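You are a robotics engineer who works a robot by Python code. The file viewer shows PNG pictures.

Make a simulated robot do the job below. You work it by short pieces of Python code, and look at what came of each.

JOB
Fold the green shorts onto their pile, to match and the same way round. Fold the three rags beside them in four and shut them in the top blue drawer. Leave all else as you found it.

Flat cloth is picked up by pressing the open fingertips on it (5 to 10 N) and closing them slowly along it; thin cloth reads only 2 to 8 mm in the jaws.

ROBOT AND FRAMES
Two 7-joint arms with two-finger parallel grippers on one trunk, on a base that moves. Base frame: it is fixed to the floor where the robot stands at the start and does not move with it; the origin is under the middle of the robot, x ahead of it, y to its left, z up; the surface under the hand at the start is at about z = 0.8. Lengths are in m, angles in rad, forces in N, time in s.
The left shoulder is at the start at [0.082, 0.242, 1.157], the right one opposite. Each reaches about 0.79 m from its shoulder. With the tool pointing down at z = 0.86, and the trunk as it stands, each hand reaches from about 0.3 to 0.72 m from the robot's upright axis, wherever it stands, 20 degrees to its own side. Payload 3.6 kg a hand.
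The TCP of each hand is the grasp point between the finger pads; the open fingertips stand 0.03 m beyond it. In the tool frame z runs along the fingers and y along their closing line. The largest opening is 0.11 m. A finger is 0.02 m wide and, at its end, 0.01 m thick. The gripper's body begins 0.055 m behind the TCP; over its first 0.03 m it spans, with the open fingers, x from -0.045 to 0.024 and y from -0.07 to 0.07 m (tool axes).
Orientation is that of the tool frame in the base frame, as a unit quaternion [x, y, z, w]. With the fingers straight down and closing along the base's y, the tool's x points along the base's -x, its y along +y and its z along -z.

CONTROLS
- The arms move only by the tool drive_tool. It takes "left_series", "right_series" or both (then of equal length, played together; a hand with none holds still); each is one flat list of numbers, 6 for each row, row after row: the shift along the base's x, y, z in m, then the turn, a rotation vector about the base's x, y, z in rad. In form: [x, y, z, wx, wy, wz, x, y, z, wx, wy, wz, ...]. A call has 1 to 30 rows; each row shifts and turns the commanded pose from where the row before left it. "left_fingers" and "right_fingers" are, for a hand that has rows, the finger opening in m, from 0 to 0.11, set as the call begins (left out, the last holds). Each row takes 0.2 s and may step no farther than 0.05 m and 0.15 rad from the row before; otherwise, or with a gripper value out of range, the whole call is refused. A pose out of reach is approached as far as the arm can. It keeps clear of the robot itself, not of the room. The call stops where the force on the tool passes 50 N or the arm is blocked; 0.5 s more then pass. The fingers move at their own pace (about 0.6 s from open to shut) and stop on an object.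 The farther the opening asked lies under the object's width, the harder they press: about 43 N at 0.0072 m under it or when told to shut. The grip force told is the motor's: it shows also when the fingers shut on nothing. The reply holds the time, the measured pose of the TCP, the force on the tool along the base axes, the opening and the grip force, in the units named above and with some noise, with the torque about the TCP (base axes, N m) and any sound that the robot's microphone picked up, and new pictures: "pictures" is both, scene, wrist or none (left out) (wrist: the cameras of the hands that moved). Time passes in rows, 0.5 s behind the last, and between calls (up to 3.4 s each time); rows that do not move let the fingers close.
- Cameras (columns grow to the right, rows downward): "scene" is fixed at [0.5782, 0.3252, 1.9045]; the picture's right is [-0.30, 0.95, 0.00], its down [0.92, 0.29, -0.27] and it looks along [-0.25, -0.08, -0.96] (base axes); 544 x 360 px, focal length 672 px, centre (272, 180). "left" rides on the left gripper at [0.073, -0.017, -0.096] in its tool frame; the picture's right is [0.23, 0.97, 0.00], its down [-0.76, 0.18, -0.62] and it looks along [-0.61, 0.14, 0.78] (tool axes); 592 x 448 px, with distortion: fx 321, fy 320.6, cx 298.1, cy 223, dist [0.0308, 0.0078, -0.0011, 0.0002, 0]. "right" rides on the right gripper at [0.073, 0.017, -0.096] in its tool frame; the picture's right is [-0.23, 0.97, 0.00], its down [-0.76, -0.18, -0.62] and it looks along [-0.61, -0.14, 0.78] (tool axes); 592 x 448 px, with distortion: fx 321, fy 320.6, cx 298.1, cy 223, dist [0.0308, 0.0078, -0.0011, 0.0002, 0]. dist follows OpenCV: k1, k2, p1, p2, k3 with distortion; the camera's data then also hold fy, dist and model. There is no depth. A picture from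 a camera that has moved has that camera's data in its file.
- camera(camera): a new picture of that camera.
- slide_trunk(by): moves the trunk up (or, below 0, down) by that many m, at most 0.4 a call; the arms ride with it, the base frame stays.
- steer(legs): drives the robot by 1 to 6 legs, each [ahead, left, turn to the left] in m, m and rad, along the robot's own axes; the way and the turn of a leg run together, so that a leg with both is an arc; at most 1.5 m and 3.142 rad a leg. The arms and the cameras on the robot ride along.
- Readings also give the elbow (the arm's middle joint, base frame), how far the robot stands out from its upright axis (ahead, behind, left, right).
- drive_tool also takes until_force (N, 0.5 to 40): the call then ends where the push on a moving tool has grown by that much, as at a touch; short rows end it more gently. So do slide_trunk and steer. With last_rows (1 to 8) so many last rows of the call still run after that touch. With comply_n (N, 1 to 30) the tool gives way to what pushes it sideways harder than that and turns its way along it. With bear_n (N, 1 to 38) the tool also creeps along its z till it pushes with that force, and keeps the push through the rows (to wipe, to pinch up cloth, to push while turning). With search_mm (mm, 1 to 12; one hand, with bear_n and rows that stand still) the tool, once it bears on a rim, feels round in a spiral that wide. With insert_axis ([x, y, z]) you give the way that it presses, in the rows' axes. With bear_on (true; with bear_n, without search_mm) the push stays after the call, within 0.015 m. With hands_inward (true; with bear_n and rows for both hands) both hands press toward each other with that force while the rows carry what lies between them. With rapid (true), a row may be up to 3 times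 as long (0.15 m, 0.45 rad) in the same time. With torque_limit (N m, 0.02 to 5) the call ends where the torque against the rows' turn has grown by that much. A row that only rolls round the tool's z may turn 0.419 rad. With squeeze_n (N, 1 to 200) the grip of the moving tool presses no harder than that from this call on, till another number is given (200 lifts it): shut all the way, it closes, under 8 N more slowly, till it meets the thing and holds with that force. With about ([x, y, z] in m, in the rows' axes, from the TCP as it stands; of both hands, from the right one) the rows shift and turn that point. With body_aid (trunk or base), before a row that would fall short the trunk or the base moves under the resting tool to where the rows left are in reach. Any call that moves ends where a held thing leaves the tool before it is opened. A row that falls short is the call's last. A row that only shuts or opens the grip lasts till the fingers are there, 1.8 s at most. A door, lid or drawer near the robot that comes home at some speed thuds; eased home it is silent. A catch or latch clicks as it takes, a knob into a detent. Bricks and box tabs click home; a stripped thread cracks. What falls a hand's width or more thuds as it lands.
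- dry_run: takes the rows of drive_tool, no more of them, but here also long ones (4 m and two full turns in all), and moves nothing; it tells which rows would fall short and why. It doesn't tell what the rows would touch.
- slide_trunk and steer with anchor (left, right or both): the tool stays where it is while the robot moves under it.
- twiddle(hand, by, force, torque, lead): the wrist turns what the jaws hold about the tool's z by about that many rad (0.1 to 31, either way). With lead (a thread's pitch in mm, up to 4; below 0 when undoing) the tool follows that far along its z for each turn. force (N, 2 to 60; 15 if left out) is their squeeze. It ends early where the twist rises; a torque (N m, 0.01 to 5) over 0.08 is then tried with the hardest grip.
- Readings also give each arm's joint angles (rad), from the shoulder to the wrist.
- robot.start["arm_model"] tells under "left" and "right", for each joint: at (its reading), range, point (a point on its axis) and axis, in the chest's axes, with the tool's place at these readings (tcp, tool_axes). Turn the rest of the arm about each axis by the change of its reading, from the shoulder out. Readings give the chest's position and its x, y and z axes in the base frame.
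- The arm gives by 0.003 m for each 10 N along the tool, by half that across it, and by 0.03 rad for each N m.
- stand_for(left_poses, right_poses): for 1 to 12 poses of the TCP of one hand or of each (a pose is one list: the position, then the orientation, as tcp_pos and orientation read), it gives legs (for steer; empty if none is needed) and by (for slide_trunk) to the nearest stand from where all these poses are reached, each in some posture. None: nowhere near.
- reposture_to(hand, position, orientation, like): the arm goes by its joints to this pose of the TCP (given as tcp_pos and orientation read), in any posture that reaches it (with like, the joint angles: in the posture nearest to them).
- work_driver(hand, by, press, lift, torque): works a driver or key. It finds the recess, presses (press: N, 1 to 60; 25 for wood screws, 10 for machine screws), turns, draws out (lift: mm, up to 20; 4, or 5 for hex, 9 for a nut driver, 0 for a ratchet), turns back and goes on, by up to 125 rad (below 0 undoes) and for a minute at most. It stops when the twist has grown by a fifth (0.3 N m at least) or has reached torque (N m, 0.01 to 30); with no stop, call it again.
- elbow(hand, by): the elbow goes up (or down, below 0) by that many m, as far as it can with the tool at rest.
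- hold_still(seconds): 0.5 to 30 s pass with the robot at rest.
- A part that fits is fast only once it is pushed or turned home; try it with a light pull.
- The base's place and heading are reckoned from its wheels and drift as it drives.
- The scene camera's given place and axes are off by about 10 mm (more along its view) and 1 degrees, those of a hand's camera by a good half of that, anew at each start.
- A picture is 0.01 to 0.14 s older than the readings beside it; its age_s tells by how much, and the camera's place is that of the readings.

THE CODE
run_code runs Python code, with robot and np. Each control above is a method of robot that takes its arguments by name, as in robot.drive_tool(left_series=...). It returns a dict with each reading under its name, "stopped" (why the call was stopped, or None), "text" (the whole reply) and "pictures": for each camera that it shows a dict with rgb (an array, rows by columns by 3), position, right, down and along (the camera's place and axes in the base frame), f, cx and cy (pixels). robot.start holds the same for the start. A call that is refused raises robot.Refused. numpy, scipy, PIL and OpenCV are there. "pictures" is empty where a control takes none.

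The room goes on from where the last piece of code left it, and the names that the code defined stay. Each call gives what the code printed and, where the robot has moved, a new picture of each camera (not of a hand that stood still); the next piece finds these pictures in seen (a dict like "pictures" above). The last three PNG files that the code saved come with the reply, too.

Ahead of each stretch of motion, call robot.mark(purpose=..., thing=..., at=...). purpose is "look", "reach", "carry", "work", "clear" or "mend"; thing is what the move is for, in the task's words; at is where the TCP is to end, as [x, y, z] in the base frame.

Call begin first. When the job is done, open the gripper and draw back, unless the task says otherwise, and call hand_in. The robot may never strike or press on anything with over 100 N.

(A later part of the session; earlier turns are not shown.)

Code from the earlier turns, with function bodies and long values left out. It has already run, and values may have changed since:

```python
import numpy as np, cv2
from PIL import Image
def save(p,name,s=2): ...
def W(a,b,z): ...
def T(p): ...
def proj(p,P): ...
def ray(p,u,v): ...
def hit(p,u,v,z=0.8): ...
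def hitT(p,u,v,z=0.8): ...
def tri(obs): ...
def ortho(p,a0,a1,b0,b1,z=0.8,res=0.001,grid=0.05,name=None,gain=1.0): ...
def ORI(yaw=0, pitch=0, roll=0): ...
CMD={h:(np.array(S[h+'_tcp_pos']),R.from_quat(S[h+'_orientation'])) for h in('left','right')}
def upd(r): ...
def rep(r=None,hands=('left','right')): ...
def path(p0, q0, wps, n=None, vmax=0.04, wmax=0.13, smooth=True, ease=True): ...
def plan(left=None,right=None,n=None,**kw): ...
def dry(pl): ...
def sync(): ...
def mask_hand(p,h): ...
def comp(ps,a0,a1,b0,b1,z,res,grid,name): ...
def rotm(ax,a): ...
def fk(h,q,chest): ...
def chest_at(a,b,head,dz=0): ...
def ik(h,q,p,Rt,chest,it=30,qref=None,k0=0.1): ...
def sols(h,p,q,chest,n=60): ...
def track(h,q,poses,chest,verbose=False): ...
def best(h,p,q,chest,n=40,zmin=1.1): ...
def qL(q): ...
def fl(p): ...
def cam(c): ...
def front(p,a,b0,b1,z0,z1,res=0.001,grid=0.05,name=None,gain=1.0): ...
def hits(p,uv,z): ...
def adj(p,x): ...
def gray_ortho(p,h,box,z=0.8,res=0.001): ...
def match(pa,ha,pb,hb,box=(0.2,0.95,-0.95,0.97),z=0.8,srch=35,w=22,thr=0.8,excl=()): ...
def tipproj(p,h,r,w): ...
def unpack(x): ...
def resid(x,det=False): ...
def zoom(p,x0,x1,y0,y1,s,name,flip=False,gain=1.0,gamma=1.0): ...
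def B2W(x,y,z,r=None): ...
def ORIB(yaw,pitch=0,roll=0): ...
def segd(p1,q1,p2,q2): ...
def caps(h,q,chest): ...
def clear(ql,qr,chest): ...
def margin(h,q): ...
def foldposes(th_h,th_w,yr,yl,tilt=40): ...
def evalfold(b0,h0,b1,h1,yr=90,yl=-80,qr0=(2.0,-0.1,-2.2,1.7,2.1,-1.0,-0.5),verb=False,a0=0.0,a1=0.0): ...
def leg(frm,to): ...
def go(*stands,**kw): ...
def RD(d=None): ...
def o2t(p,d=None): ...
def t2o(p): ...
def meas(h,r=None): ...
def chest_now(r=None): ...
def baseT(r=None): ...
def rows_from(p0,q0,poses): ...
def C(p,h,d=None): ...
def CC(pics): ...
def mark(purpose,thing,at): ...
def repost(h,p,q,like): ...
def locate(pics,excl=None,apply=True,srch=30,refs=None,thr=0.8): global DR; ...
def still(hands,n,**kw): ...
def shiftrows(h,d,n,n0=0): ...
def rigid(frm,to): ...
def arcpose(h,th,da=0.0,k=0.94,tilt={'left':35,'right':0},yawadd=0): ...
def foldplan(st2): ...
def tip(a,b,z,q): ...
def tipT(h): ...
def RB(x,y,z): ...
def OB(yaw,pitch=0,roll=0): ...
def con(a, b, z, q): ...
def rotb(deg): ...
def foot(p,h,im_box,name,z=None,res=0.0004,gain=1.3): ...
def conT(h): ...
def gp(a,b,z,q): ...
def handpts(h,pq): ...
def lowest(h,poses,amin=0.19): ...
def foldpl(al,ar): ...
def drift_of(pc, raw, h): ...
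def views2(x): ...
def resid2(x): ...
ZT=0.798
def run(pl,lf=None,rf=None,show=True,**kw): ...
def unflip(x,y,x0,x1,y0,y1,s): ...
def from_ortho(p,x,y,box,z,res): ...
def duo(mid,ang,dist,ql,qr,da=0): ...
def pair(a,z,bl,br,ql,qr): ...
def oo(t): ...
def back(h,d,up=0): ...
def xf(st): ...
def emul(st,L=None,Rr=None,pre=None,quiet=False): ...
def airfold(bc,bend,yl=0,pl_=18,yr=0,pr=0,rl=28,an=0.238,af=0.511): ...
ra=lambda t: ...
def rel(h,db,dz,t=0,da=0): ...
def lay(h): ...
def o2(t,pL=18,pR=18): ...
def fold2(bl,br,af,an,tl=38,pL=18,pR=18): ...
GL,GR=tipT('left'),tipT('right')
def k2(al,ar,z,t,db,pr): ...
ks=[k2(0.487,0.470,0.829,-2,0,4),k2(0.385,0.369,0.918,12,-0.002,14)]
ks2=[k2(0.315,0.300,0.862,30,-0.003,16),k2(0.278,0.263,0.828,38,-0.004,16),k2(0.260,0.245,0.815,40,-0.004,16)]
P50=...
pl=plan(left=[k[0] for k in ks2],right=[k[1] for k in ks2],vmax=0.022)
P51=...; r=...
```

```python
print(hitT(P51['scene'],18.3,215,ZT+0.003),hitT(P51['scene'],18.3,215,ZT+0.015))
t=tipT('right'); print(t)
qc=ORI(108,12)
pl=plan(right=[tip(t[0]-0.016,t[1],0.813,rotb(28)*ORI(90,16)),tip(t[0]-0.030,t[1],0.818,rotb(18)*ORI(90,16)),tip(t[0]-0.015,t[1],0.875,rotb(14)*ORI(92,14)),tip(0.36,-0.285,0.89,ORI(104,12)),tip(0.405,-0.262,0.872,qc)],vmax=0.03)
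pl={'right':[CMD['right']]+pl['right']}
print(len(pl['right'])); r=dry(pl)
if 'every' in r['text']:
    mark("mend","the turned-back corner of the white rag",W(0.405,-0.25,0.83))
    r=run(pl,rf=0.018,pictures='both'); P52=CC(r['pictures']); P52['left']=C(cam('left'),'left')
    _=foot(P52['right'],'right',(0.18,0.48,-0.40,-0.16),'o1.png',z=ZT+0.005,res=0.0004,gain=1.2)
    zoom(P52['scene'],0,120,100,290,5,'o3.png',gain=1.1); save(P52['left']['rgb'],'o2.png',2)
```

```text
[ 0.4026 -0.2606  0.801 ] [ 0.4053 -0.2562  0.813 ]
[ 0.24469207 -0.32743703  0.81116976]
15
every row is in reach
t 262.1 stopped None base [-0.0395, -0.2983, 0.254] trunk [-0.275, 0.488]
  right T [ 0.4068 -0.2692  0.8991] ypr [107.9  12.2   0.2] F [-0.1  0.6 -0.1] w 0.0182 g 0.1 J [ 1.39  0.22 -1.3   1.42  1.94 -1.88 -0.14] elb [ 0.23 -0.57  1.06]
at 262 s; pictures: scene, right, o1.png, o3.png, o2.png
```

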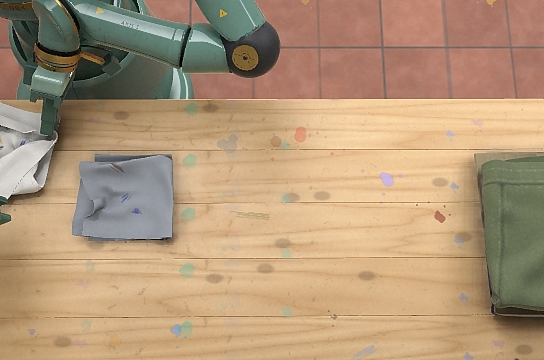

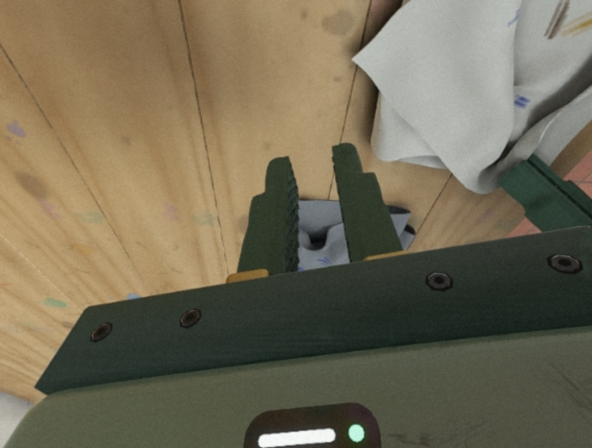

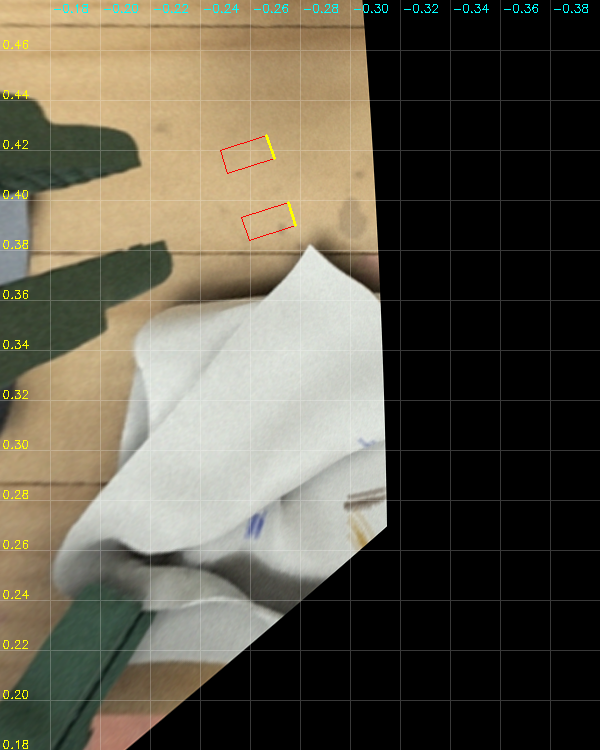

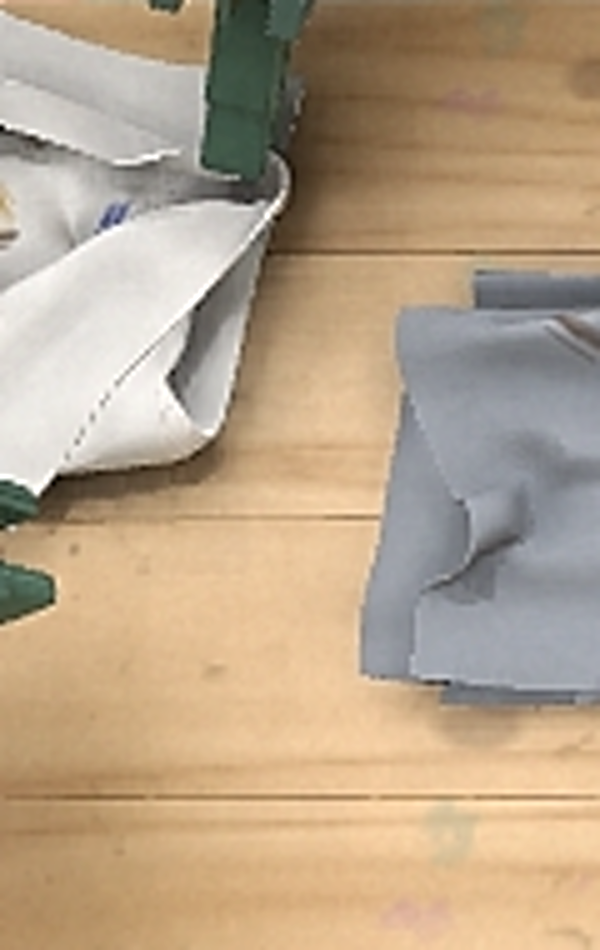

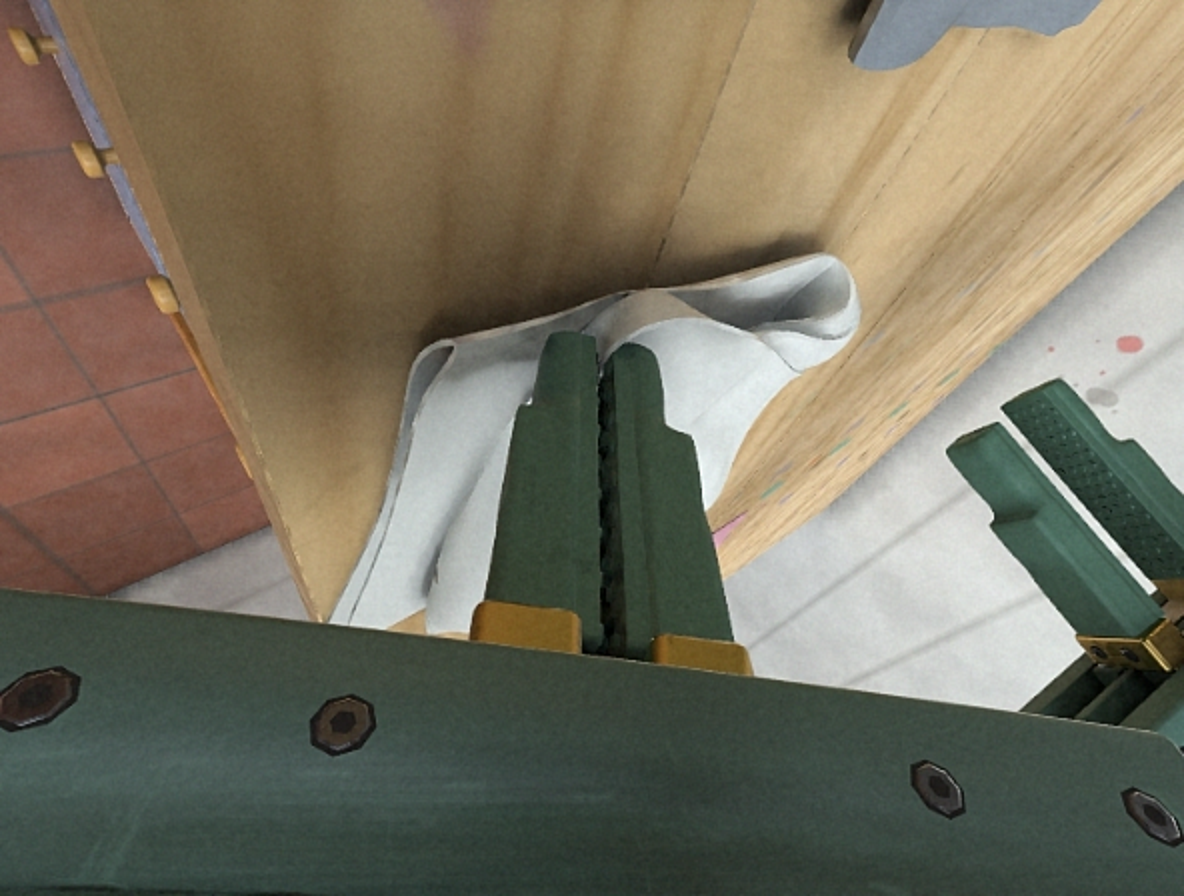

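```python
qc=ORI(10,0)
pl=plan(right=[tip(0.385,-0.28,0.875,ORI(45,4)),tip(0.371,-0.2855,0.845,qc)],wmax=0.145)
ext=[tip(0.370,-0.2855,0.80,qc),tip(0.295,-0.312,0.885,ORI(15,10))]
for pe in(40,30,20,10):
    r=dry({'right':pl['right']+ext+[tip(0.212,-0.338,0.815,ORI(18,pe))]})
    if 'every' in r['text']: break
print(pe,len(pl['right']))
if 'every' in r['text']:
    r=run(pl,rf=0.04,pictures='both'); P53=CC(r['pictures'])
    _=foot(P53['right'],'right',(0.28,0.42,-0.38,-0.20),'o1.png',z=ZT+0.004,res=0.00025,gain=1.2)
    X,e=tri([(P52['right'],352,58),(P53['right'],*proj(P53['right'],W(0.381,-0.284,0.803)))]); print(T(X),e)
```

```text
right hand would fall short: row 17 (row 17: the arm would meet the robot's body; short by 0.04 m and 0.175 rad; the last pose is in reach with the trunk moved by 0.1 m; with body_aid the robot looks for a place from which the rows are in reach)
right hand would fall short: row 17 (row 17: the arm would meet the robot's body; short by 0.019 m and 0.052 rad; the last pose is in reach with the trunk moved by 0.05 m; with body_aid the robot looks for a place from which the rows are in reach)
every row is in reach
20 14
t 265.4 stopped None base [-0.0395, -0.2983, 0.254] trunk [-0.275, 0.488]
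  right T [ 0.3703 -0.2852  0.8744] ypr [10.  -0.1 -0.1] F [-0.3  0.9  0.3] w 0.0403 g 0.1 J [ 1.57  0.23 -1.65  1.58  1.94 -1.76  1.74] elb [ 0.24 -0.58  1.1 ]
[ 0.38161975 -0.28386057  0.80187922] [0.2715979938938927, 0.22355144051388356]
at 265 s; pictures: scene, right, o1.png
```

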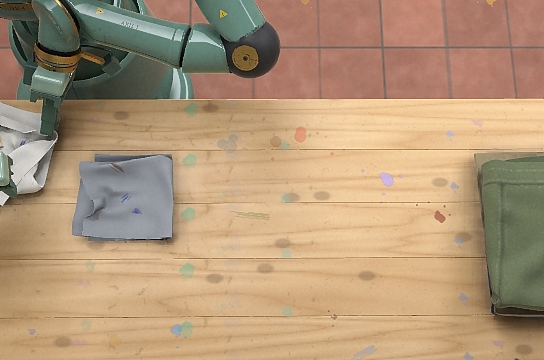

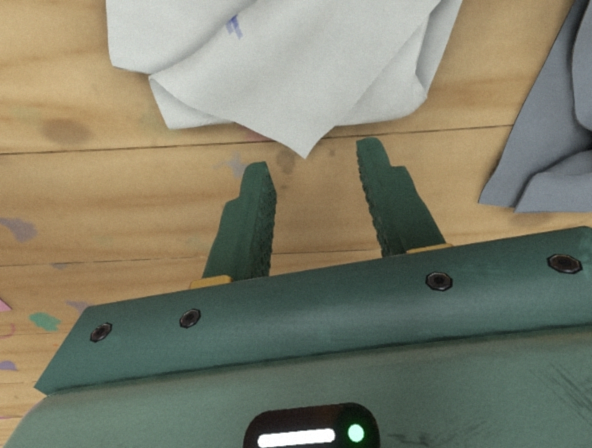

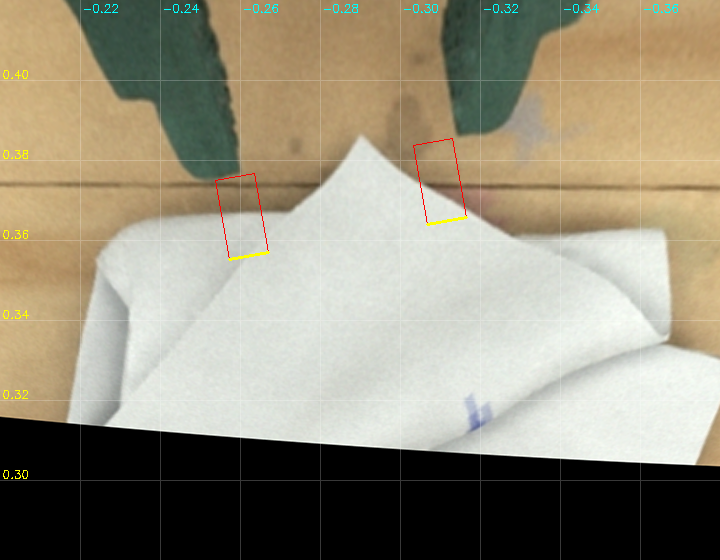

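```python
X,e=tri([(P52['right'],352,58),(P53['right'],306,158)]); print(T(X),e)
# same for a table mark to see the offset between the two views
a=ortho(P52['right'],0.34,0.44,-0.33,-0.23,z=ZT,res=0.0002,grid=0.01,gain=1.3); b=ortho(P53['right'],0.34,0.44,-0.33,-0.23,z=ZT,res=0.0002,grid=0.01,gain=1.3)
Image.fromarray(np.hstack([a,b])).save('o1.png')
print(T(P52['right']['position']),T(P53['right']['position']))
pl_=C(cam('left'),'left'); save(pl_['rgb'],'o2.png',2)
```

```text
[ 0.38298049 -0.28808846  0.8092193 ] [2.785442564967779, 2.2211475402061445]
[ 0.42745661 -0.36163705  0.98389988] [ 0.29488533 -0.2871842   0.97729044]
at 265 s; pictures: o1.png, o2.png
```

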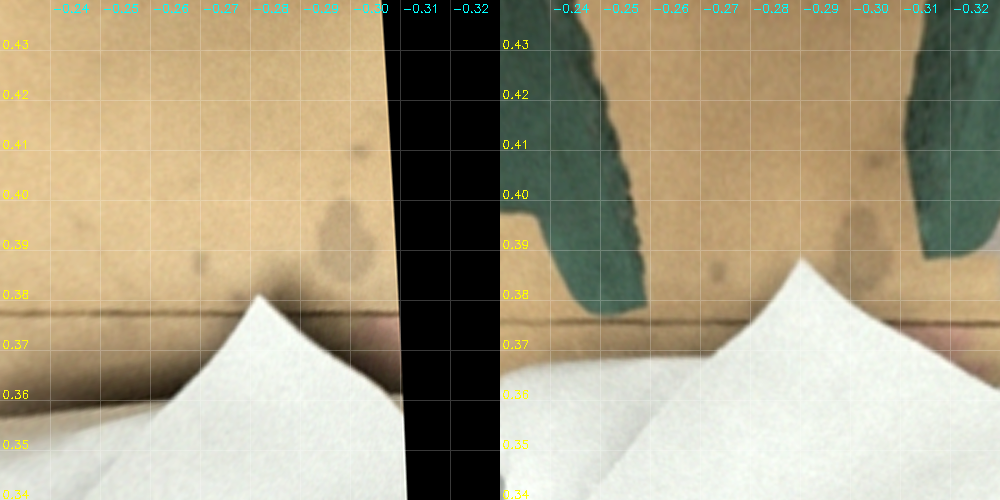

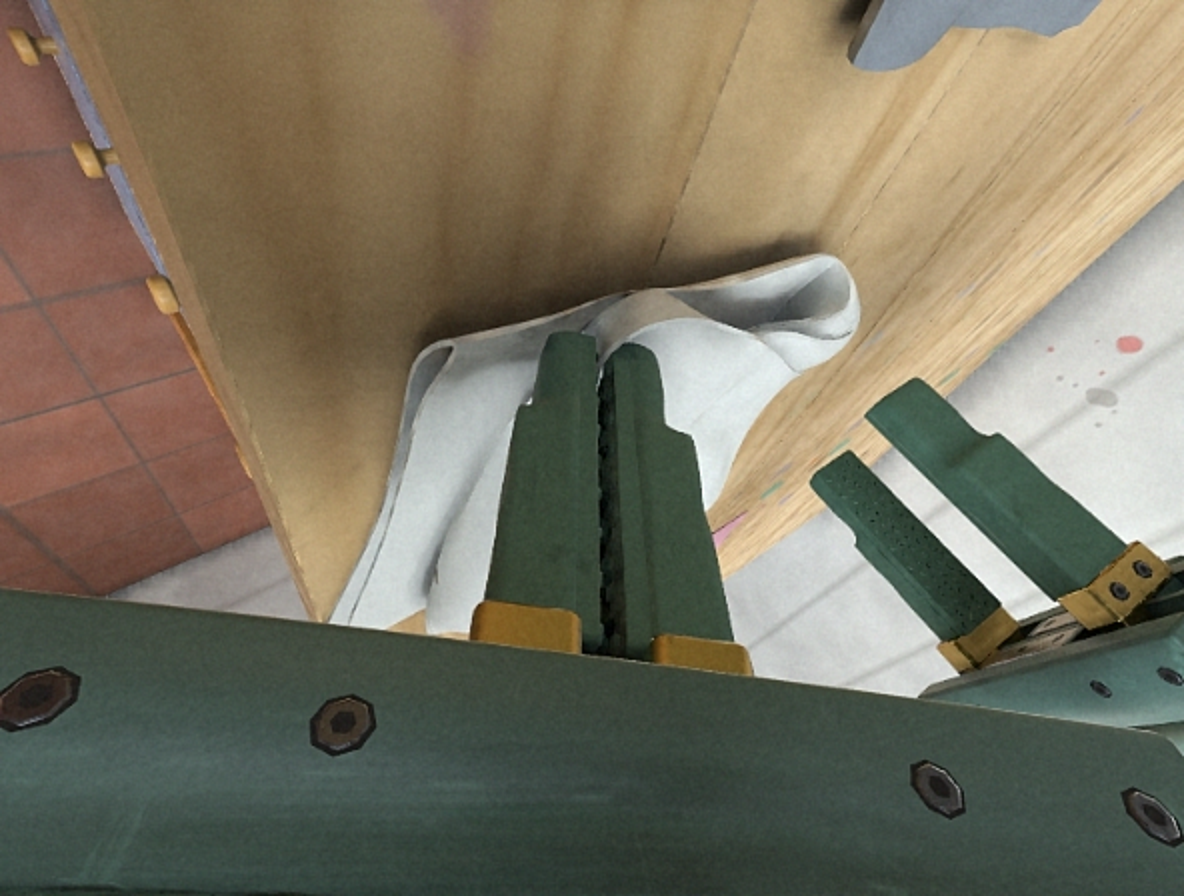

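```python
qc=ORI(0,0)
pl=plan(right=[tip(0.375,-0.2935,0.825,qc),tip(0.3735,-0.2935,0.8015,qc)],n=4)
run(pl,show=False)
r=still(('right',),3,bear_n=4,insert_axis=[0,0,-1],pictures='wrist'); print(tipT('right'))
zoom(r['pictures']['right'],200,440,40,240,4,'o1.png',gain=1.3)
r=still(('right',),5,rf=0.0,bear_n=4,insert_axis=[0,0,-1],squeeze_n=35,pictures='wrist'); print(tipT('right'))
zoom(r['pictures']['right'],200,440,40,240,4,'o2.png',gain=1.3)
```

```text
t 267.4 stopped None base [-0.0395, -0.2983, 0.254] trunk [-0.275, 0.488]
  right T [ 0.3733 -0.2936  0.8285] ypr [ 0.3 -0.   0. ] F [-1.9  0.1  3.1] w 0.0405 g 0.1 J [ 1.47  0.24 -1.66  1.53  1.82 -1.69  1.83] elb [ 0.24 -0.58  1.07]
[ 0.37331101 -0.29361878  0.7985    ]
t 269.8 stopped None base [-0.0395, -0.2983, 0.254] trunk [-0.275, 0.488]
  right T [ 0.3737 -0.2934  0.8284] ypr [ 0.3 -0.2  0. ] F [-0.6  2.1  4.3] w 0.0015 g 43.0 J [ 1.47  0.24 -1.66  1.52  1.82 -1.69  1.83] elb [ 0.24 -0.58  1.07]
[ 0.37355713 -0.2933881   0.79840024]
at 270 s; pictures: scene, right, o1.png, o2.png
```

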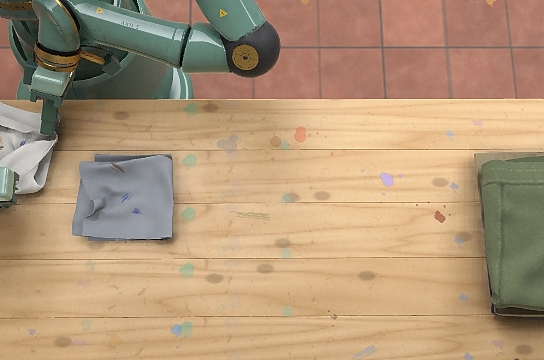

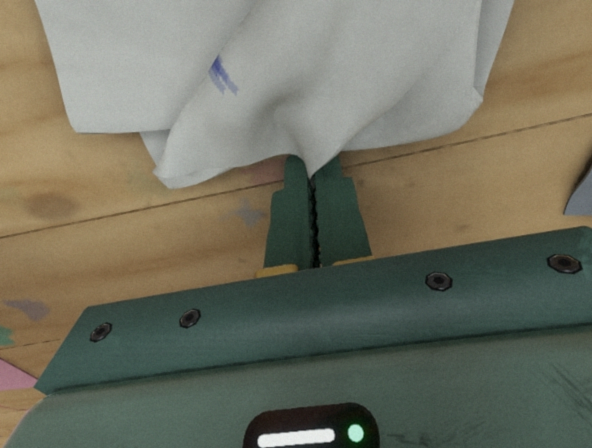

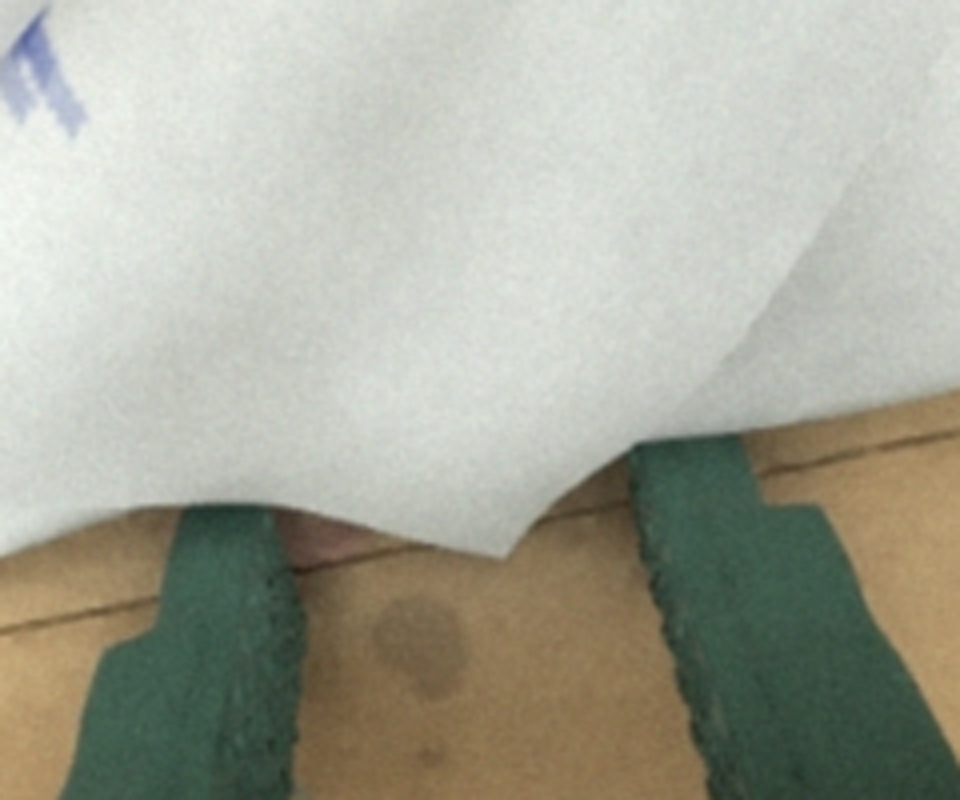

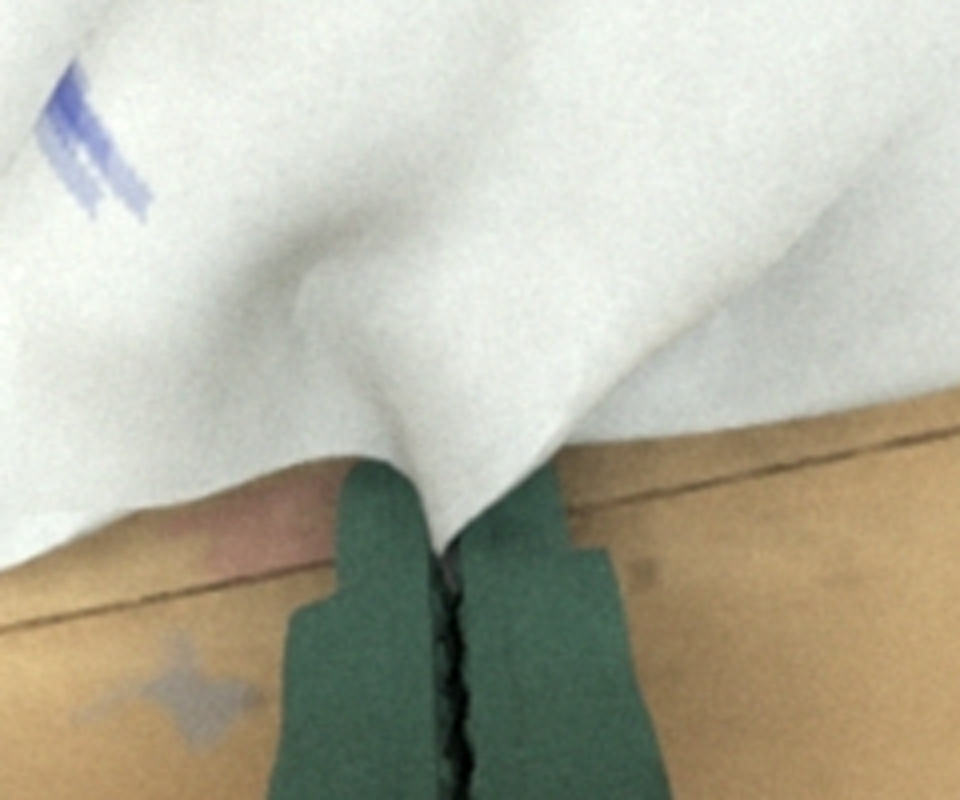

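```python
pl=plan(right=[tip(0.368,-0.295,0.83,ORI(2,0)),tip(0.305,-0.313,0.875,ORI(10,8)),tip(0.255,-0.33,0.84,ORI(15,16)),tip(0.232,-0.338,0.822,ORI(16,20))],vmax=0.022)
print(len(pl['right'])); r=dry(pl)
if 'every' in r['text']:
    r=run(pl,pictures='both'); P54=CC(r['pictures']); P54['left']=C(cam('left'),'left')
    zoom(P54['scene'],0,120,90,280,5,'o3.png',gain=1.1); save(P54['left']['rgb'],'o2.png',2); save(P54['right']['rgb'],'o1.png',2)
```

```text
12
every row is in reach
t 272.5 stopped None base [-0.0395, -0.2983, 0.254] trunk [-0.276, 0.487]
  right T [ 0.2231 -0.34    0.8499] ypr [15.7 20.4  0.6] F [ 3.5  6.9 -0.7] w 0.0017 g 42.8 J [ 1.47  0.46 -1.9   2.4   1.31 -1.84  2.35] elb [ 0.21 -0.64  1.07]
at 273 s; pictures: scene, right, o3.png, o2.png, o1.png
```

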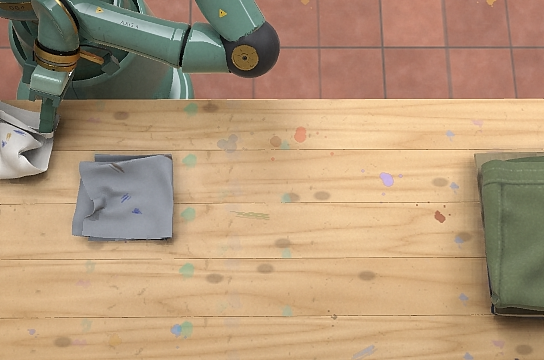

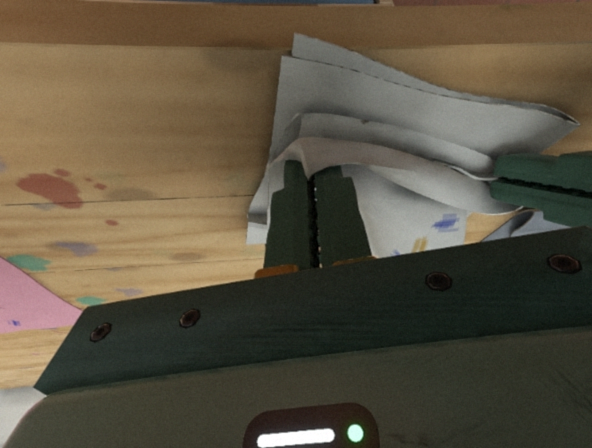

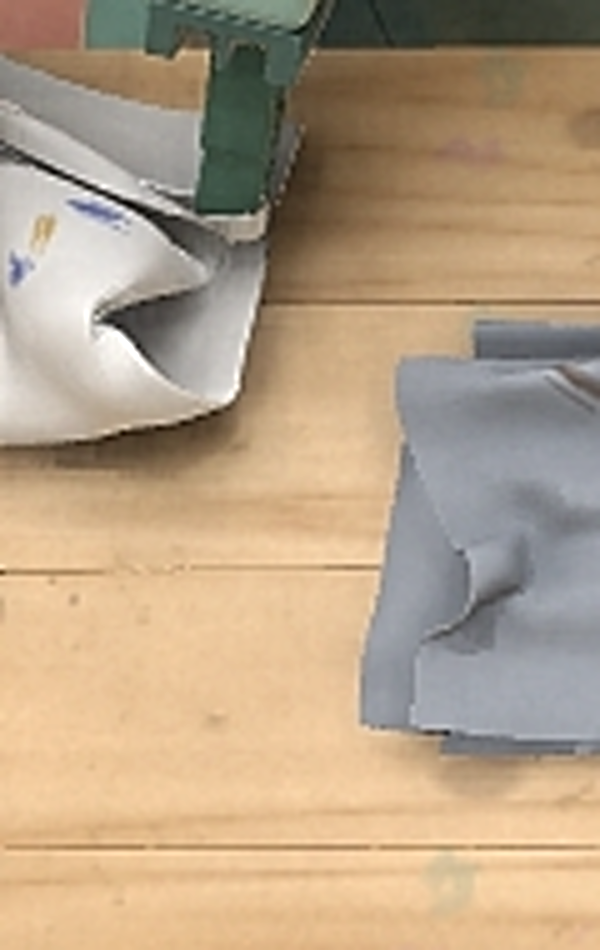

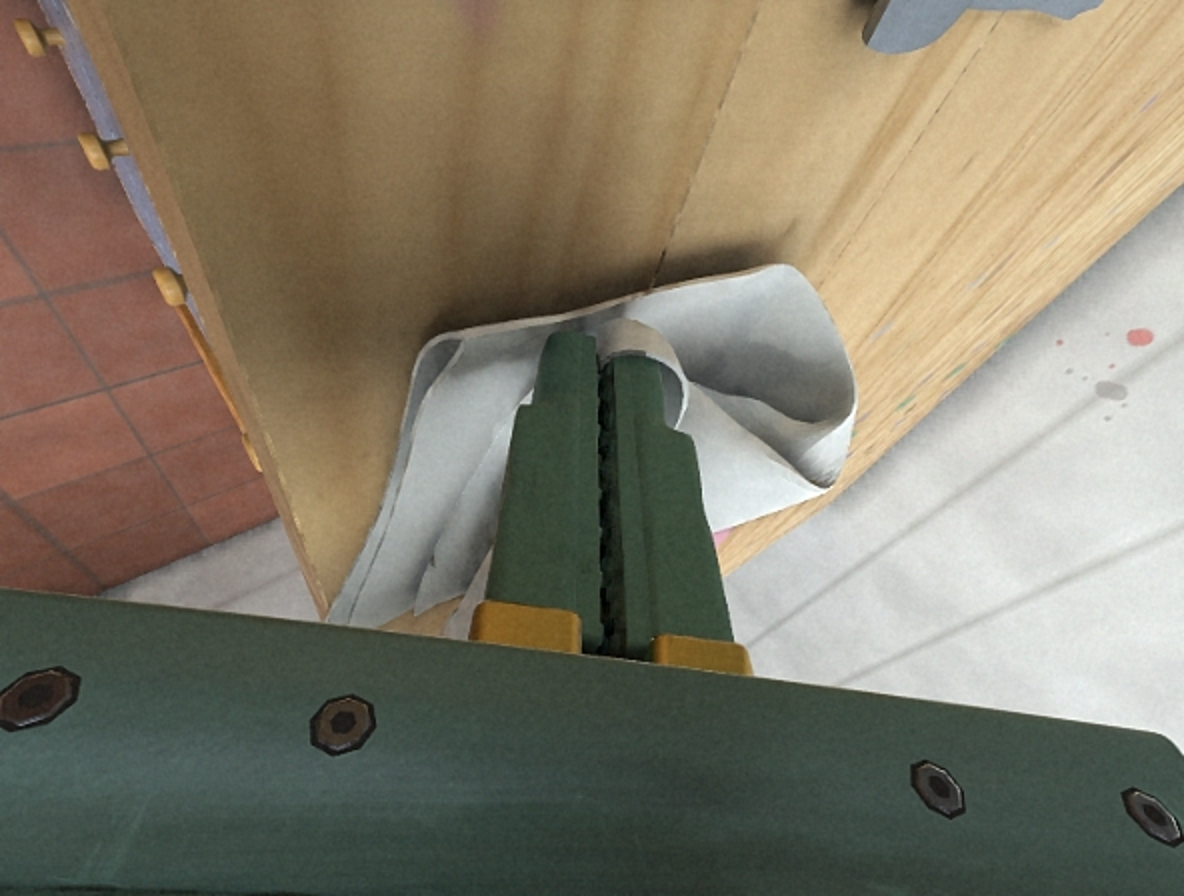

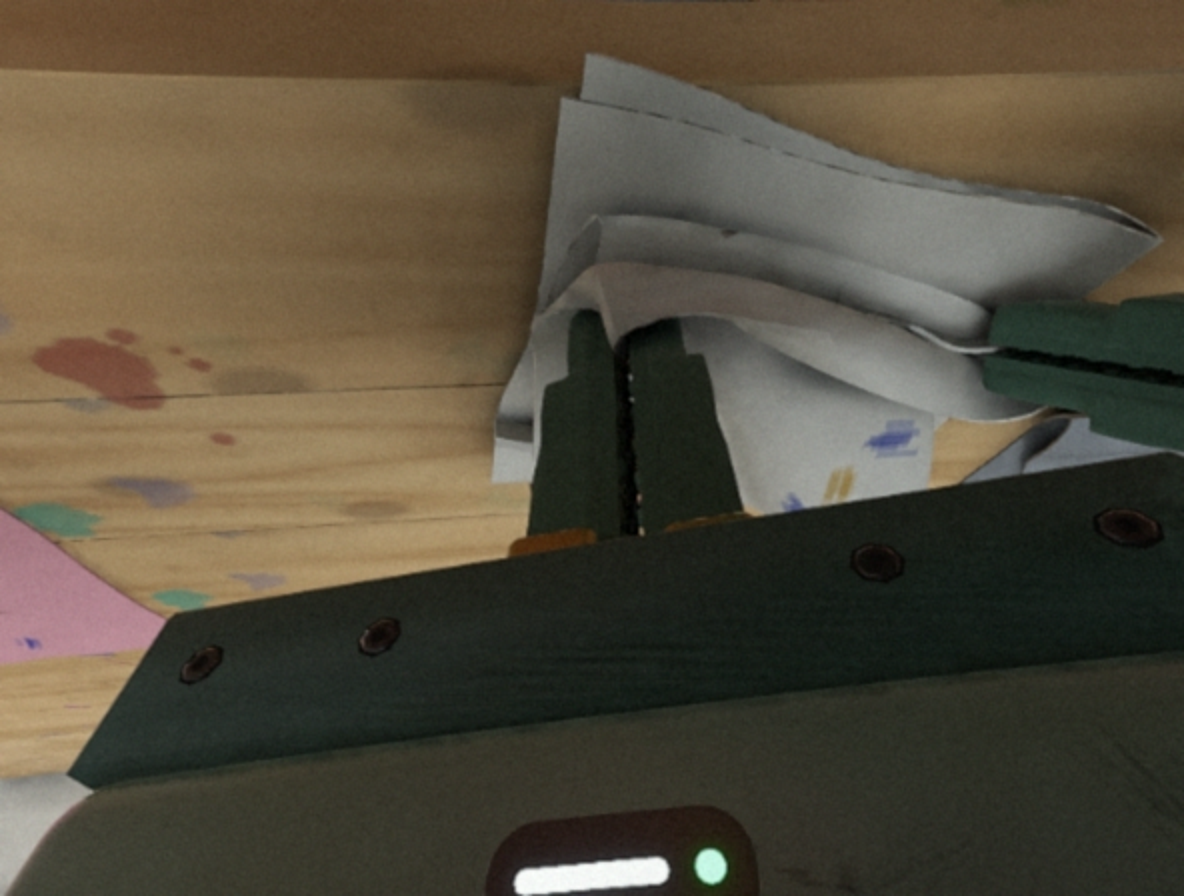

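```python
t=tipT('right')
pl=plan(right=[tip(t[0]+0.018,t[1]+0.018,0.818,ORI(16,24))],n=4)
r=run(pl,pictures='both'); P55=CC(r['pictures']); P55['left']=C(cam('left'),'left')
ortho(P55['scene'],0.17,0.42,-0.30,-0.14,z=ZT+0.01,res=0.0003,grid=0.02,name='o3.png',gain=1.1); save(P55['left']['rgb'],'o2.png',2)
```

```text
t 273.8 stopped None base [-0.0395, -0.2983, 0.254] trunk [-0.276, 0.487]
  right T [ 0.2393 -0.3223  0.8446] ypr [15.8 24.2 -0.2] F [-0.6  0.5  0. ] w 0.0015 g 43.1 J [ 1.45  0.4  -1.9   2.34  1.25 -1.86  2.36] elb [ 0.22 -0.63  1.07]
at 274 s; pictures: scene, right, o3.png, o2.png
```

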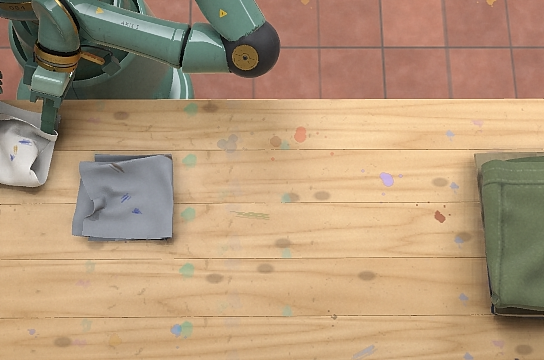

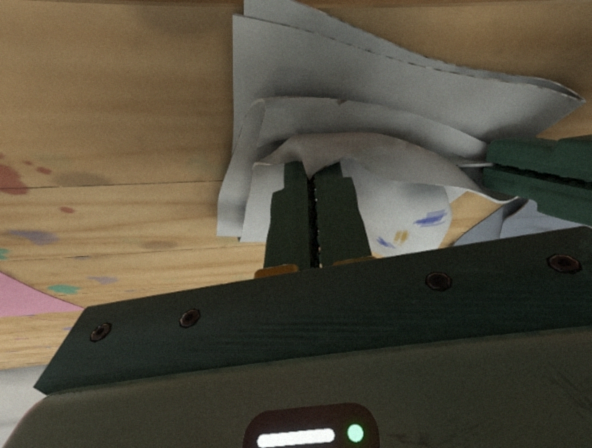

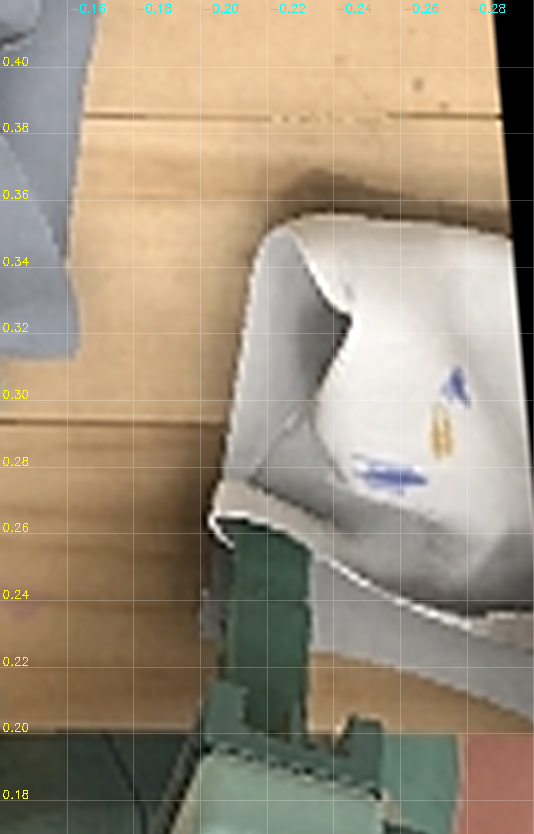

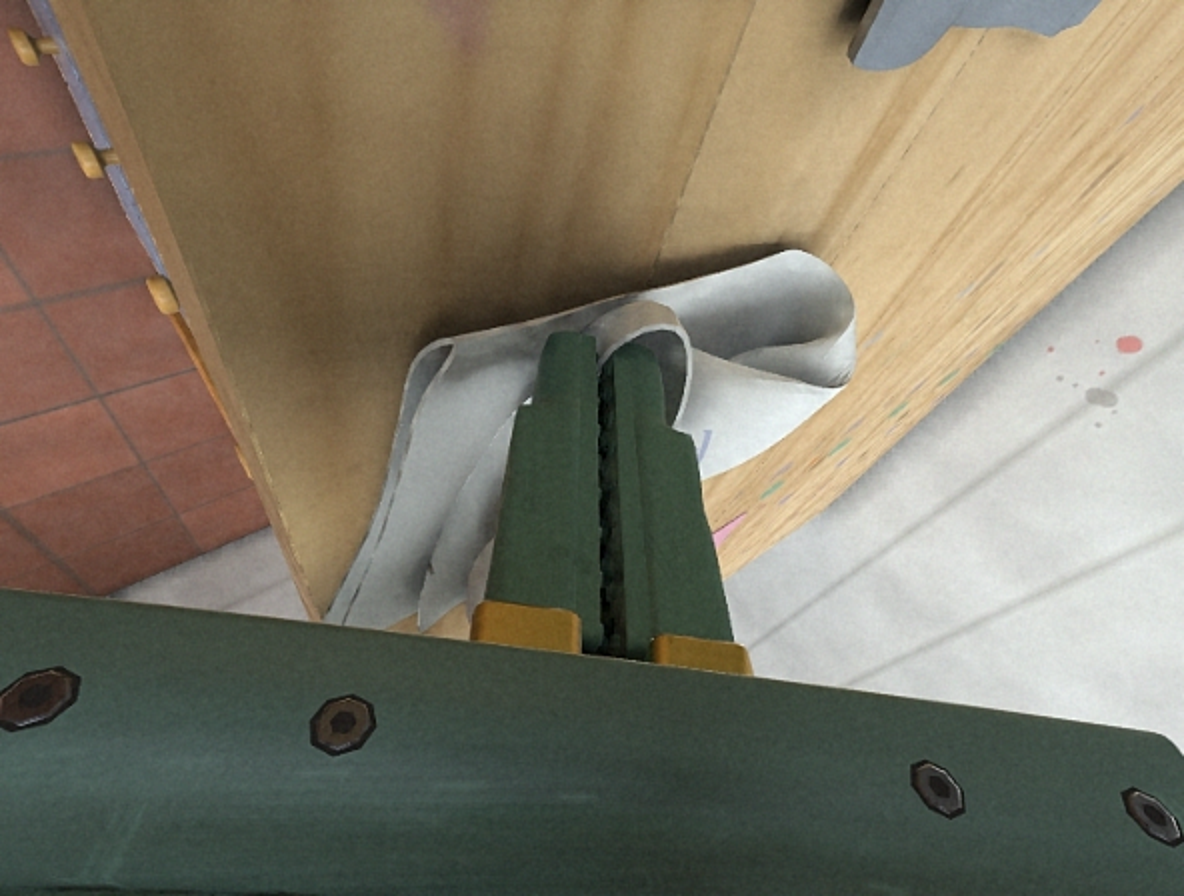

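```python
def lowtip(p,q,w):
    return min((p+q.apply([x,s*(w/2+t),0.03]))[2] for x in(-.01,.01) for s in(-1,1) for t in(0,.01))
def low(a,b,z,q,w):   # tip centre over (a,b), lowest fingertip corner at z
    p,_=tip(a,b,z,q); return (p+[0,0,z-lowtip(p,q,w)],q)
tr,tl=tipT('right'),tipT('left'); print(tr,tl,lowtip(*meas('right'),0.002),lowtip(*meas('left'),0.002))
p1=plan(right=[low(tr[0]-0.02,tr[1]-0.006,0.8125,ORI(16,20),0.01),low(tr[0]-0.052,tr[1]-0.016,0.8125,ORI(16,10),0.01),low(tr[0]-0.055,tr[1]-0.02,0.85,ORI(16,6),0.01)],vmax=0.02)
p1={'right':[CMD['right']]+p1['right']}
keep=dict(CMD); CMD['right']=p1['right'][-1]
p2=plan(left=[low(tl[0]-0.012,tl[1],0.813,rotb(32)*ORI(-90,16),0.01),low(tl[0]-0.034,tl[1],0.814,rotb(20)*ORI(-90,16),0.01),low(tl[0]-0.03,tl[1]+0.005,0.86,rotb(15)*ORI(-90,14),0.01),tip(0.27,-0.16,0.93,ORI(-85,5))],
        right=[tip(0.22,-0.35,0.93,ORI(8,0))],vmax=0.025)
p2={h:[CMD[h]]+p2[h] for h in p2}; CMD.update(keep)
r=dry({'left':[CMD['left']]*len(p1['right'])+p2['left'],'right':p1['right']+p2['right']})
if 'every' in r['text']:
    mark("clear","the folded white rag",p1['right'][-1][0])
    r=run(p1,rf=0.01,pictures='both'); P56=CC(r['pictures'])
    r=run(p2,lf=0.01,pictures='both'); P57=CC(r['pictures'])
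    a=ortho(P57['left'],0.17,0.42,-0.40,-0.17,z=ZT+0.006,res=0.0004,grid=0.02); b=ortho(P57['right'],0.17,0.42,-0.40,-0.17,z=ZT+0.006,res=0.0004,grid=0.02,gain=1.2)
    Image.fromarray(np.hstack([a,b])).save('o1.png'); zoom(P57['scene'],0,120,90,280,5,'o3.png',gain=1.1)
```

```text
[ 0.25114473 -0.31903655  0.81724195] [ 0.26025146 -0.22272523  0.81437249] 0.8131050466653996 0.8051913461826684
right hand would fall short: row 6, 7 (row 6: the arm would meet the robot's body; short by 0.009 m and 0.017 rad; another posture of the arm reaches the last pose; with body_aid the robot looks for a place from which the rows are in reach)
at 274 s; pictures: scene
```

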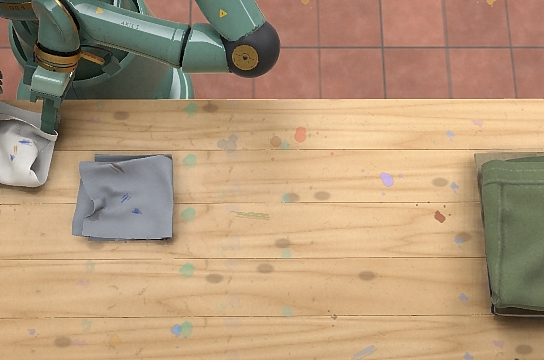

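```python
p1=plan(right=[low(tr[0]-0.02,tr[1]-0.006,0.8125,ORI(16,16),0.01),low(tr[0]-0.050,tr[1]-0.016,0.8125,ORI(16,2),0.01),low(tr[0]-0.052,tr[1]-0.02,0.85,ORI(14,0),0.01)],vmax=0.02)
p1={'right':[CMD['right']]+p1['right']}
keep=dict(CMD); CMD['right']=p1['right'][-1]
p2=plan(left=[low(tl[0]-0.012,tl[1],0.813,rotb(32)*ORI(-90,16),0.01),low(tl[0]-0.034,tl[1],0.814,rotb(20)*ORI(-90,16),0.01),low(tl[0]-0.03,tl[1]+0.005,0.86,rotb(15)*ORI(-90,14),0.01),tip(0.27,-0.16,0.93,ORI(-85,5))],
        right=[tip(0.22,-0.35,0.93,ORI(8,0))],vmax=0.025)
p2={h:[CMD[h]]+p2[h] for h in p2}; CMD.update(keep)
r=dry({'left':[CMD['left']]*len(p1['right'])+p2['left'],'right':p1['right']+p2['right']})
if 'every' in r['text']:
    mark("clear","the folded white rag",p1['right'][-1][0])
    r=run(p1,rf=0.01,pictures='both'); P56=CC(r['pictures'])
    r=run(p2,lf=0.01,pictures='both'); P57=CC(r['pictures'])
    a=ortho(P57['left'],0.17,0.42,-0.40,-0.17,z=ZT+0.006,res=0.0004,grid=0.02); b=ortho(P57['right'],0.17,0.42,-0.40,-0.17,z=ZT+0.006,res=0.0004,grid=0.02,gain=1.2)
    Image.fromarray(np.hstack([a,b])).save('o1.png'); zoom(P57['scene'],0,120,90,280,5,'o3.png',gain=1.1)
```

```text
every row is in reach
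t 276.3 stopped None base [-0.0395, -0.2983, 0.254] trunk [-0.276, 0.487]
  right T [ 0.1993 -0.3394  0.8799] ypr [14.6  0.1  0.3] F [-0.8  0.7  0.1] w 0.0093 g 0.0 J [ 1.58  0.43 -1.78  2.32  1.82 -1.76  2.21] elb [ 0.23 -0.63  1.11]
t 279.0 stopped None base [-0.0395, -0.2983, 0.254] trunk [-0.276, 0.487]
  left T [ 0.2701 -0.1574  0.9593] ypr [-85.2   4.6  -0.1] F [-0.7 -0.6 -0.4] w 0.0095 g 0.1 J [ 1.57  0.69 -1.42  2.26  2.13 -1.96  0.71] elb [0.23 0.13 1.12]
  right T [ 0.2202 -0.3499  0.9602] ypr [ 7.7 -0.1  0. ] F [-0.3  0.6  0.2] w 0.0093 g 0.1 J [ 1.83  0.48 -1.69  2.32  2.12 -1.76  2.25] elb [ 0.22 -0.65  1.18]
at 279 s; pictures: scene, right, left, o1.png, o3.png
```

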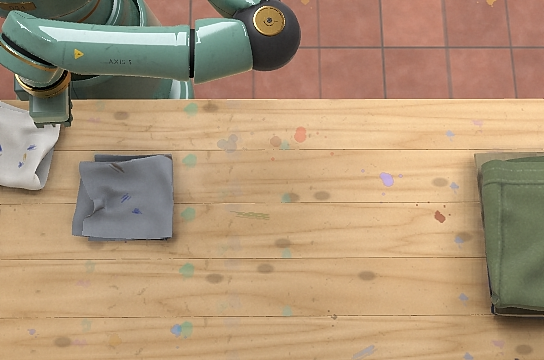

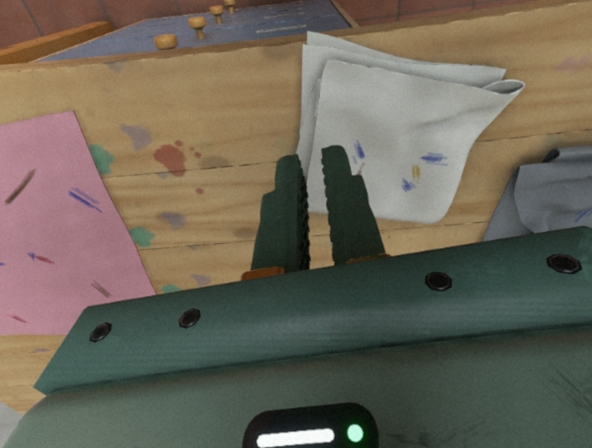

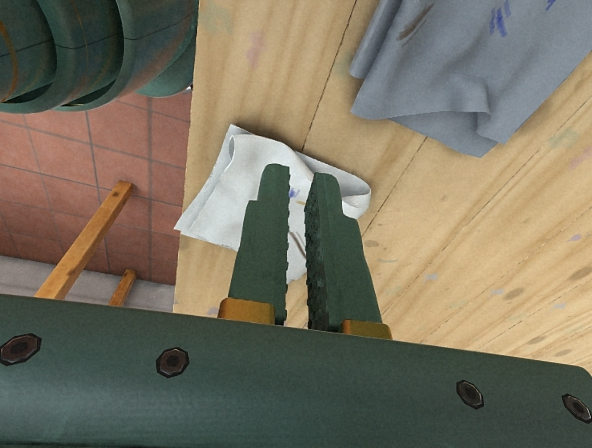

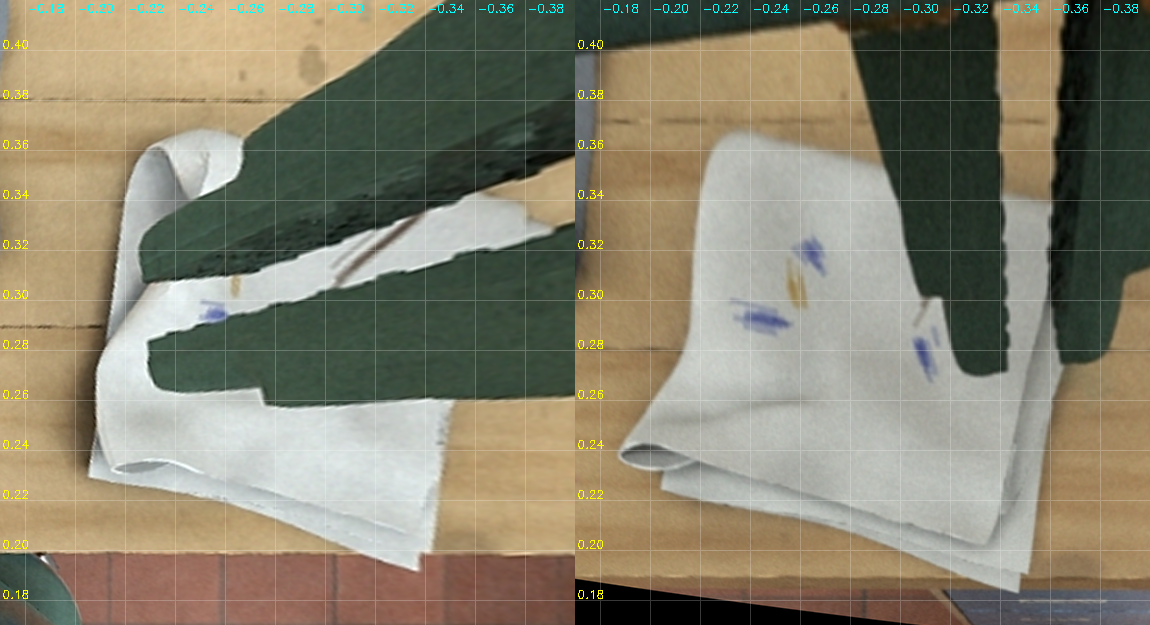

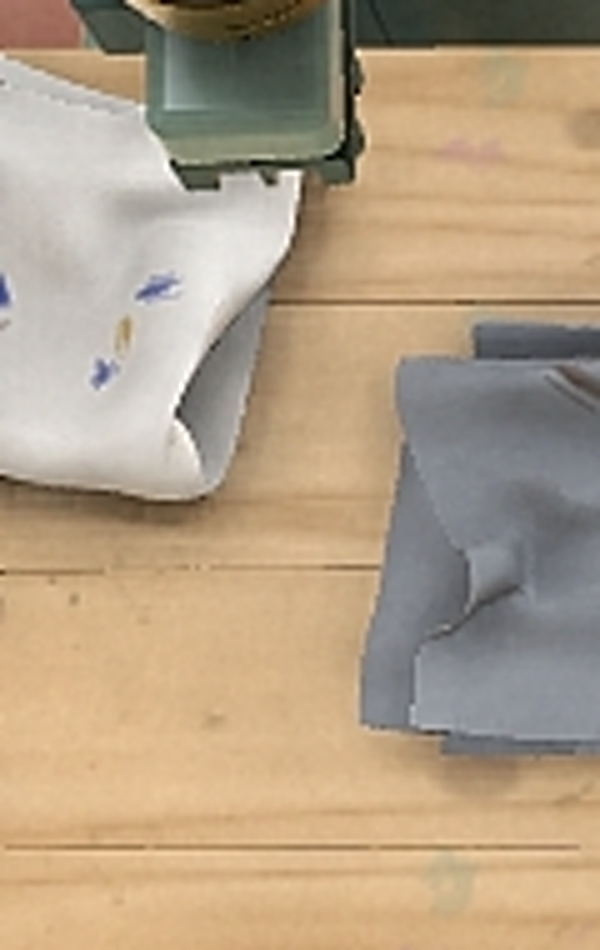

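```python
stP=(-0.097,-0.59,0)
pre={'left':(RB(0.50,0.05,1.0),OB(-40,12)),'right':CMD['right']}
ks=[(0,0.87,0),(0,0.80,0),(0.0,0.962,0),(0.09,0.89,-15),(0.18,0.809,-30)]
for pf in(16,22):
    L=[tip(0.516,-0.692+db,z,ra(t)*ORI(-1,pf)) for db,z,t in ks]; Rr=[tip(0.236,-0.69+db,z,ra(t)*ORI(-1,0)) for db,z,t in ks]
    emul(stP,L,Rr,pre)
for pp in(3,8):
    ks=[(0.522,0.84,-2,pp),(0.522,0.80,-2,pp),(0.385,0.918,12,14),(0.26,0.815,40,16)]
    L=[tip(a,-0.517,z,rotb(t)*ORI(-90,p)) for a,z,t,p in ks]; Rr=[tip(a-0.005,-0.63,z,rotb(t)*ORI(90,p)) for a,z,t,p in ks]
    emul(stP,L,Rr,{'left':(RB(0.5,0.1,0.95),OB(-90,10)),'right':(RB(0.4,-0.1,0.95),OB(50,5))})
```

```text
(-0.097, -0.59, 0) every row is in reach
(-0.097, -0.59, 0) every row is in reach
(-0.097, -0.59, 0) every row is in reach
(-0.097, -0.59, 0) every row is in reach
at 279 s; pictures: scene
```

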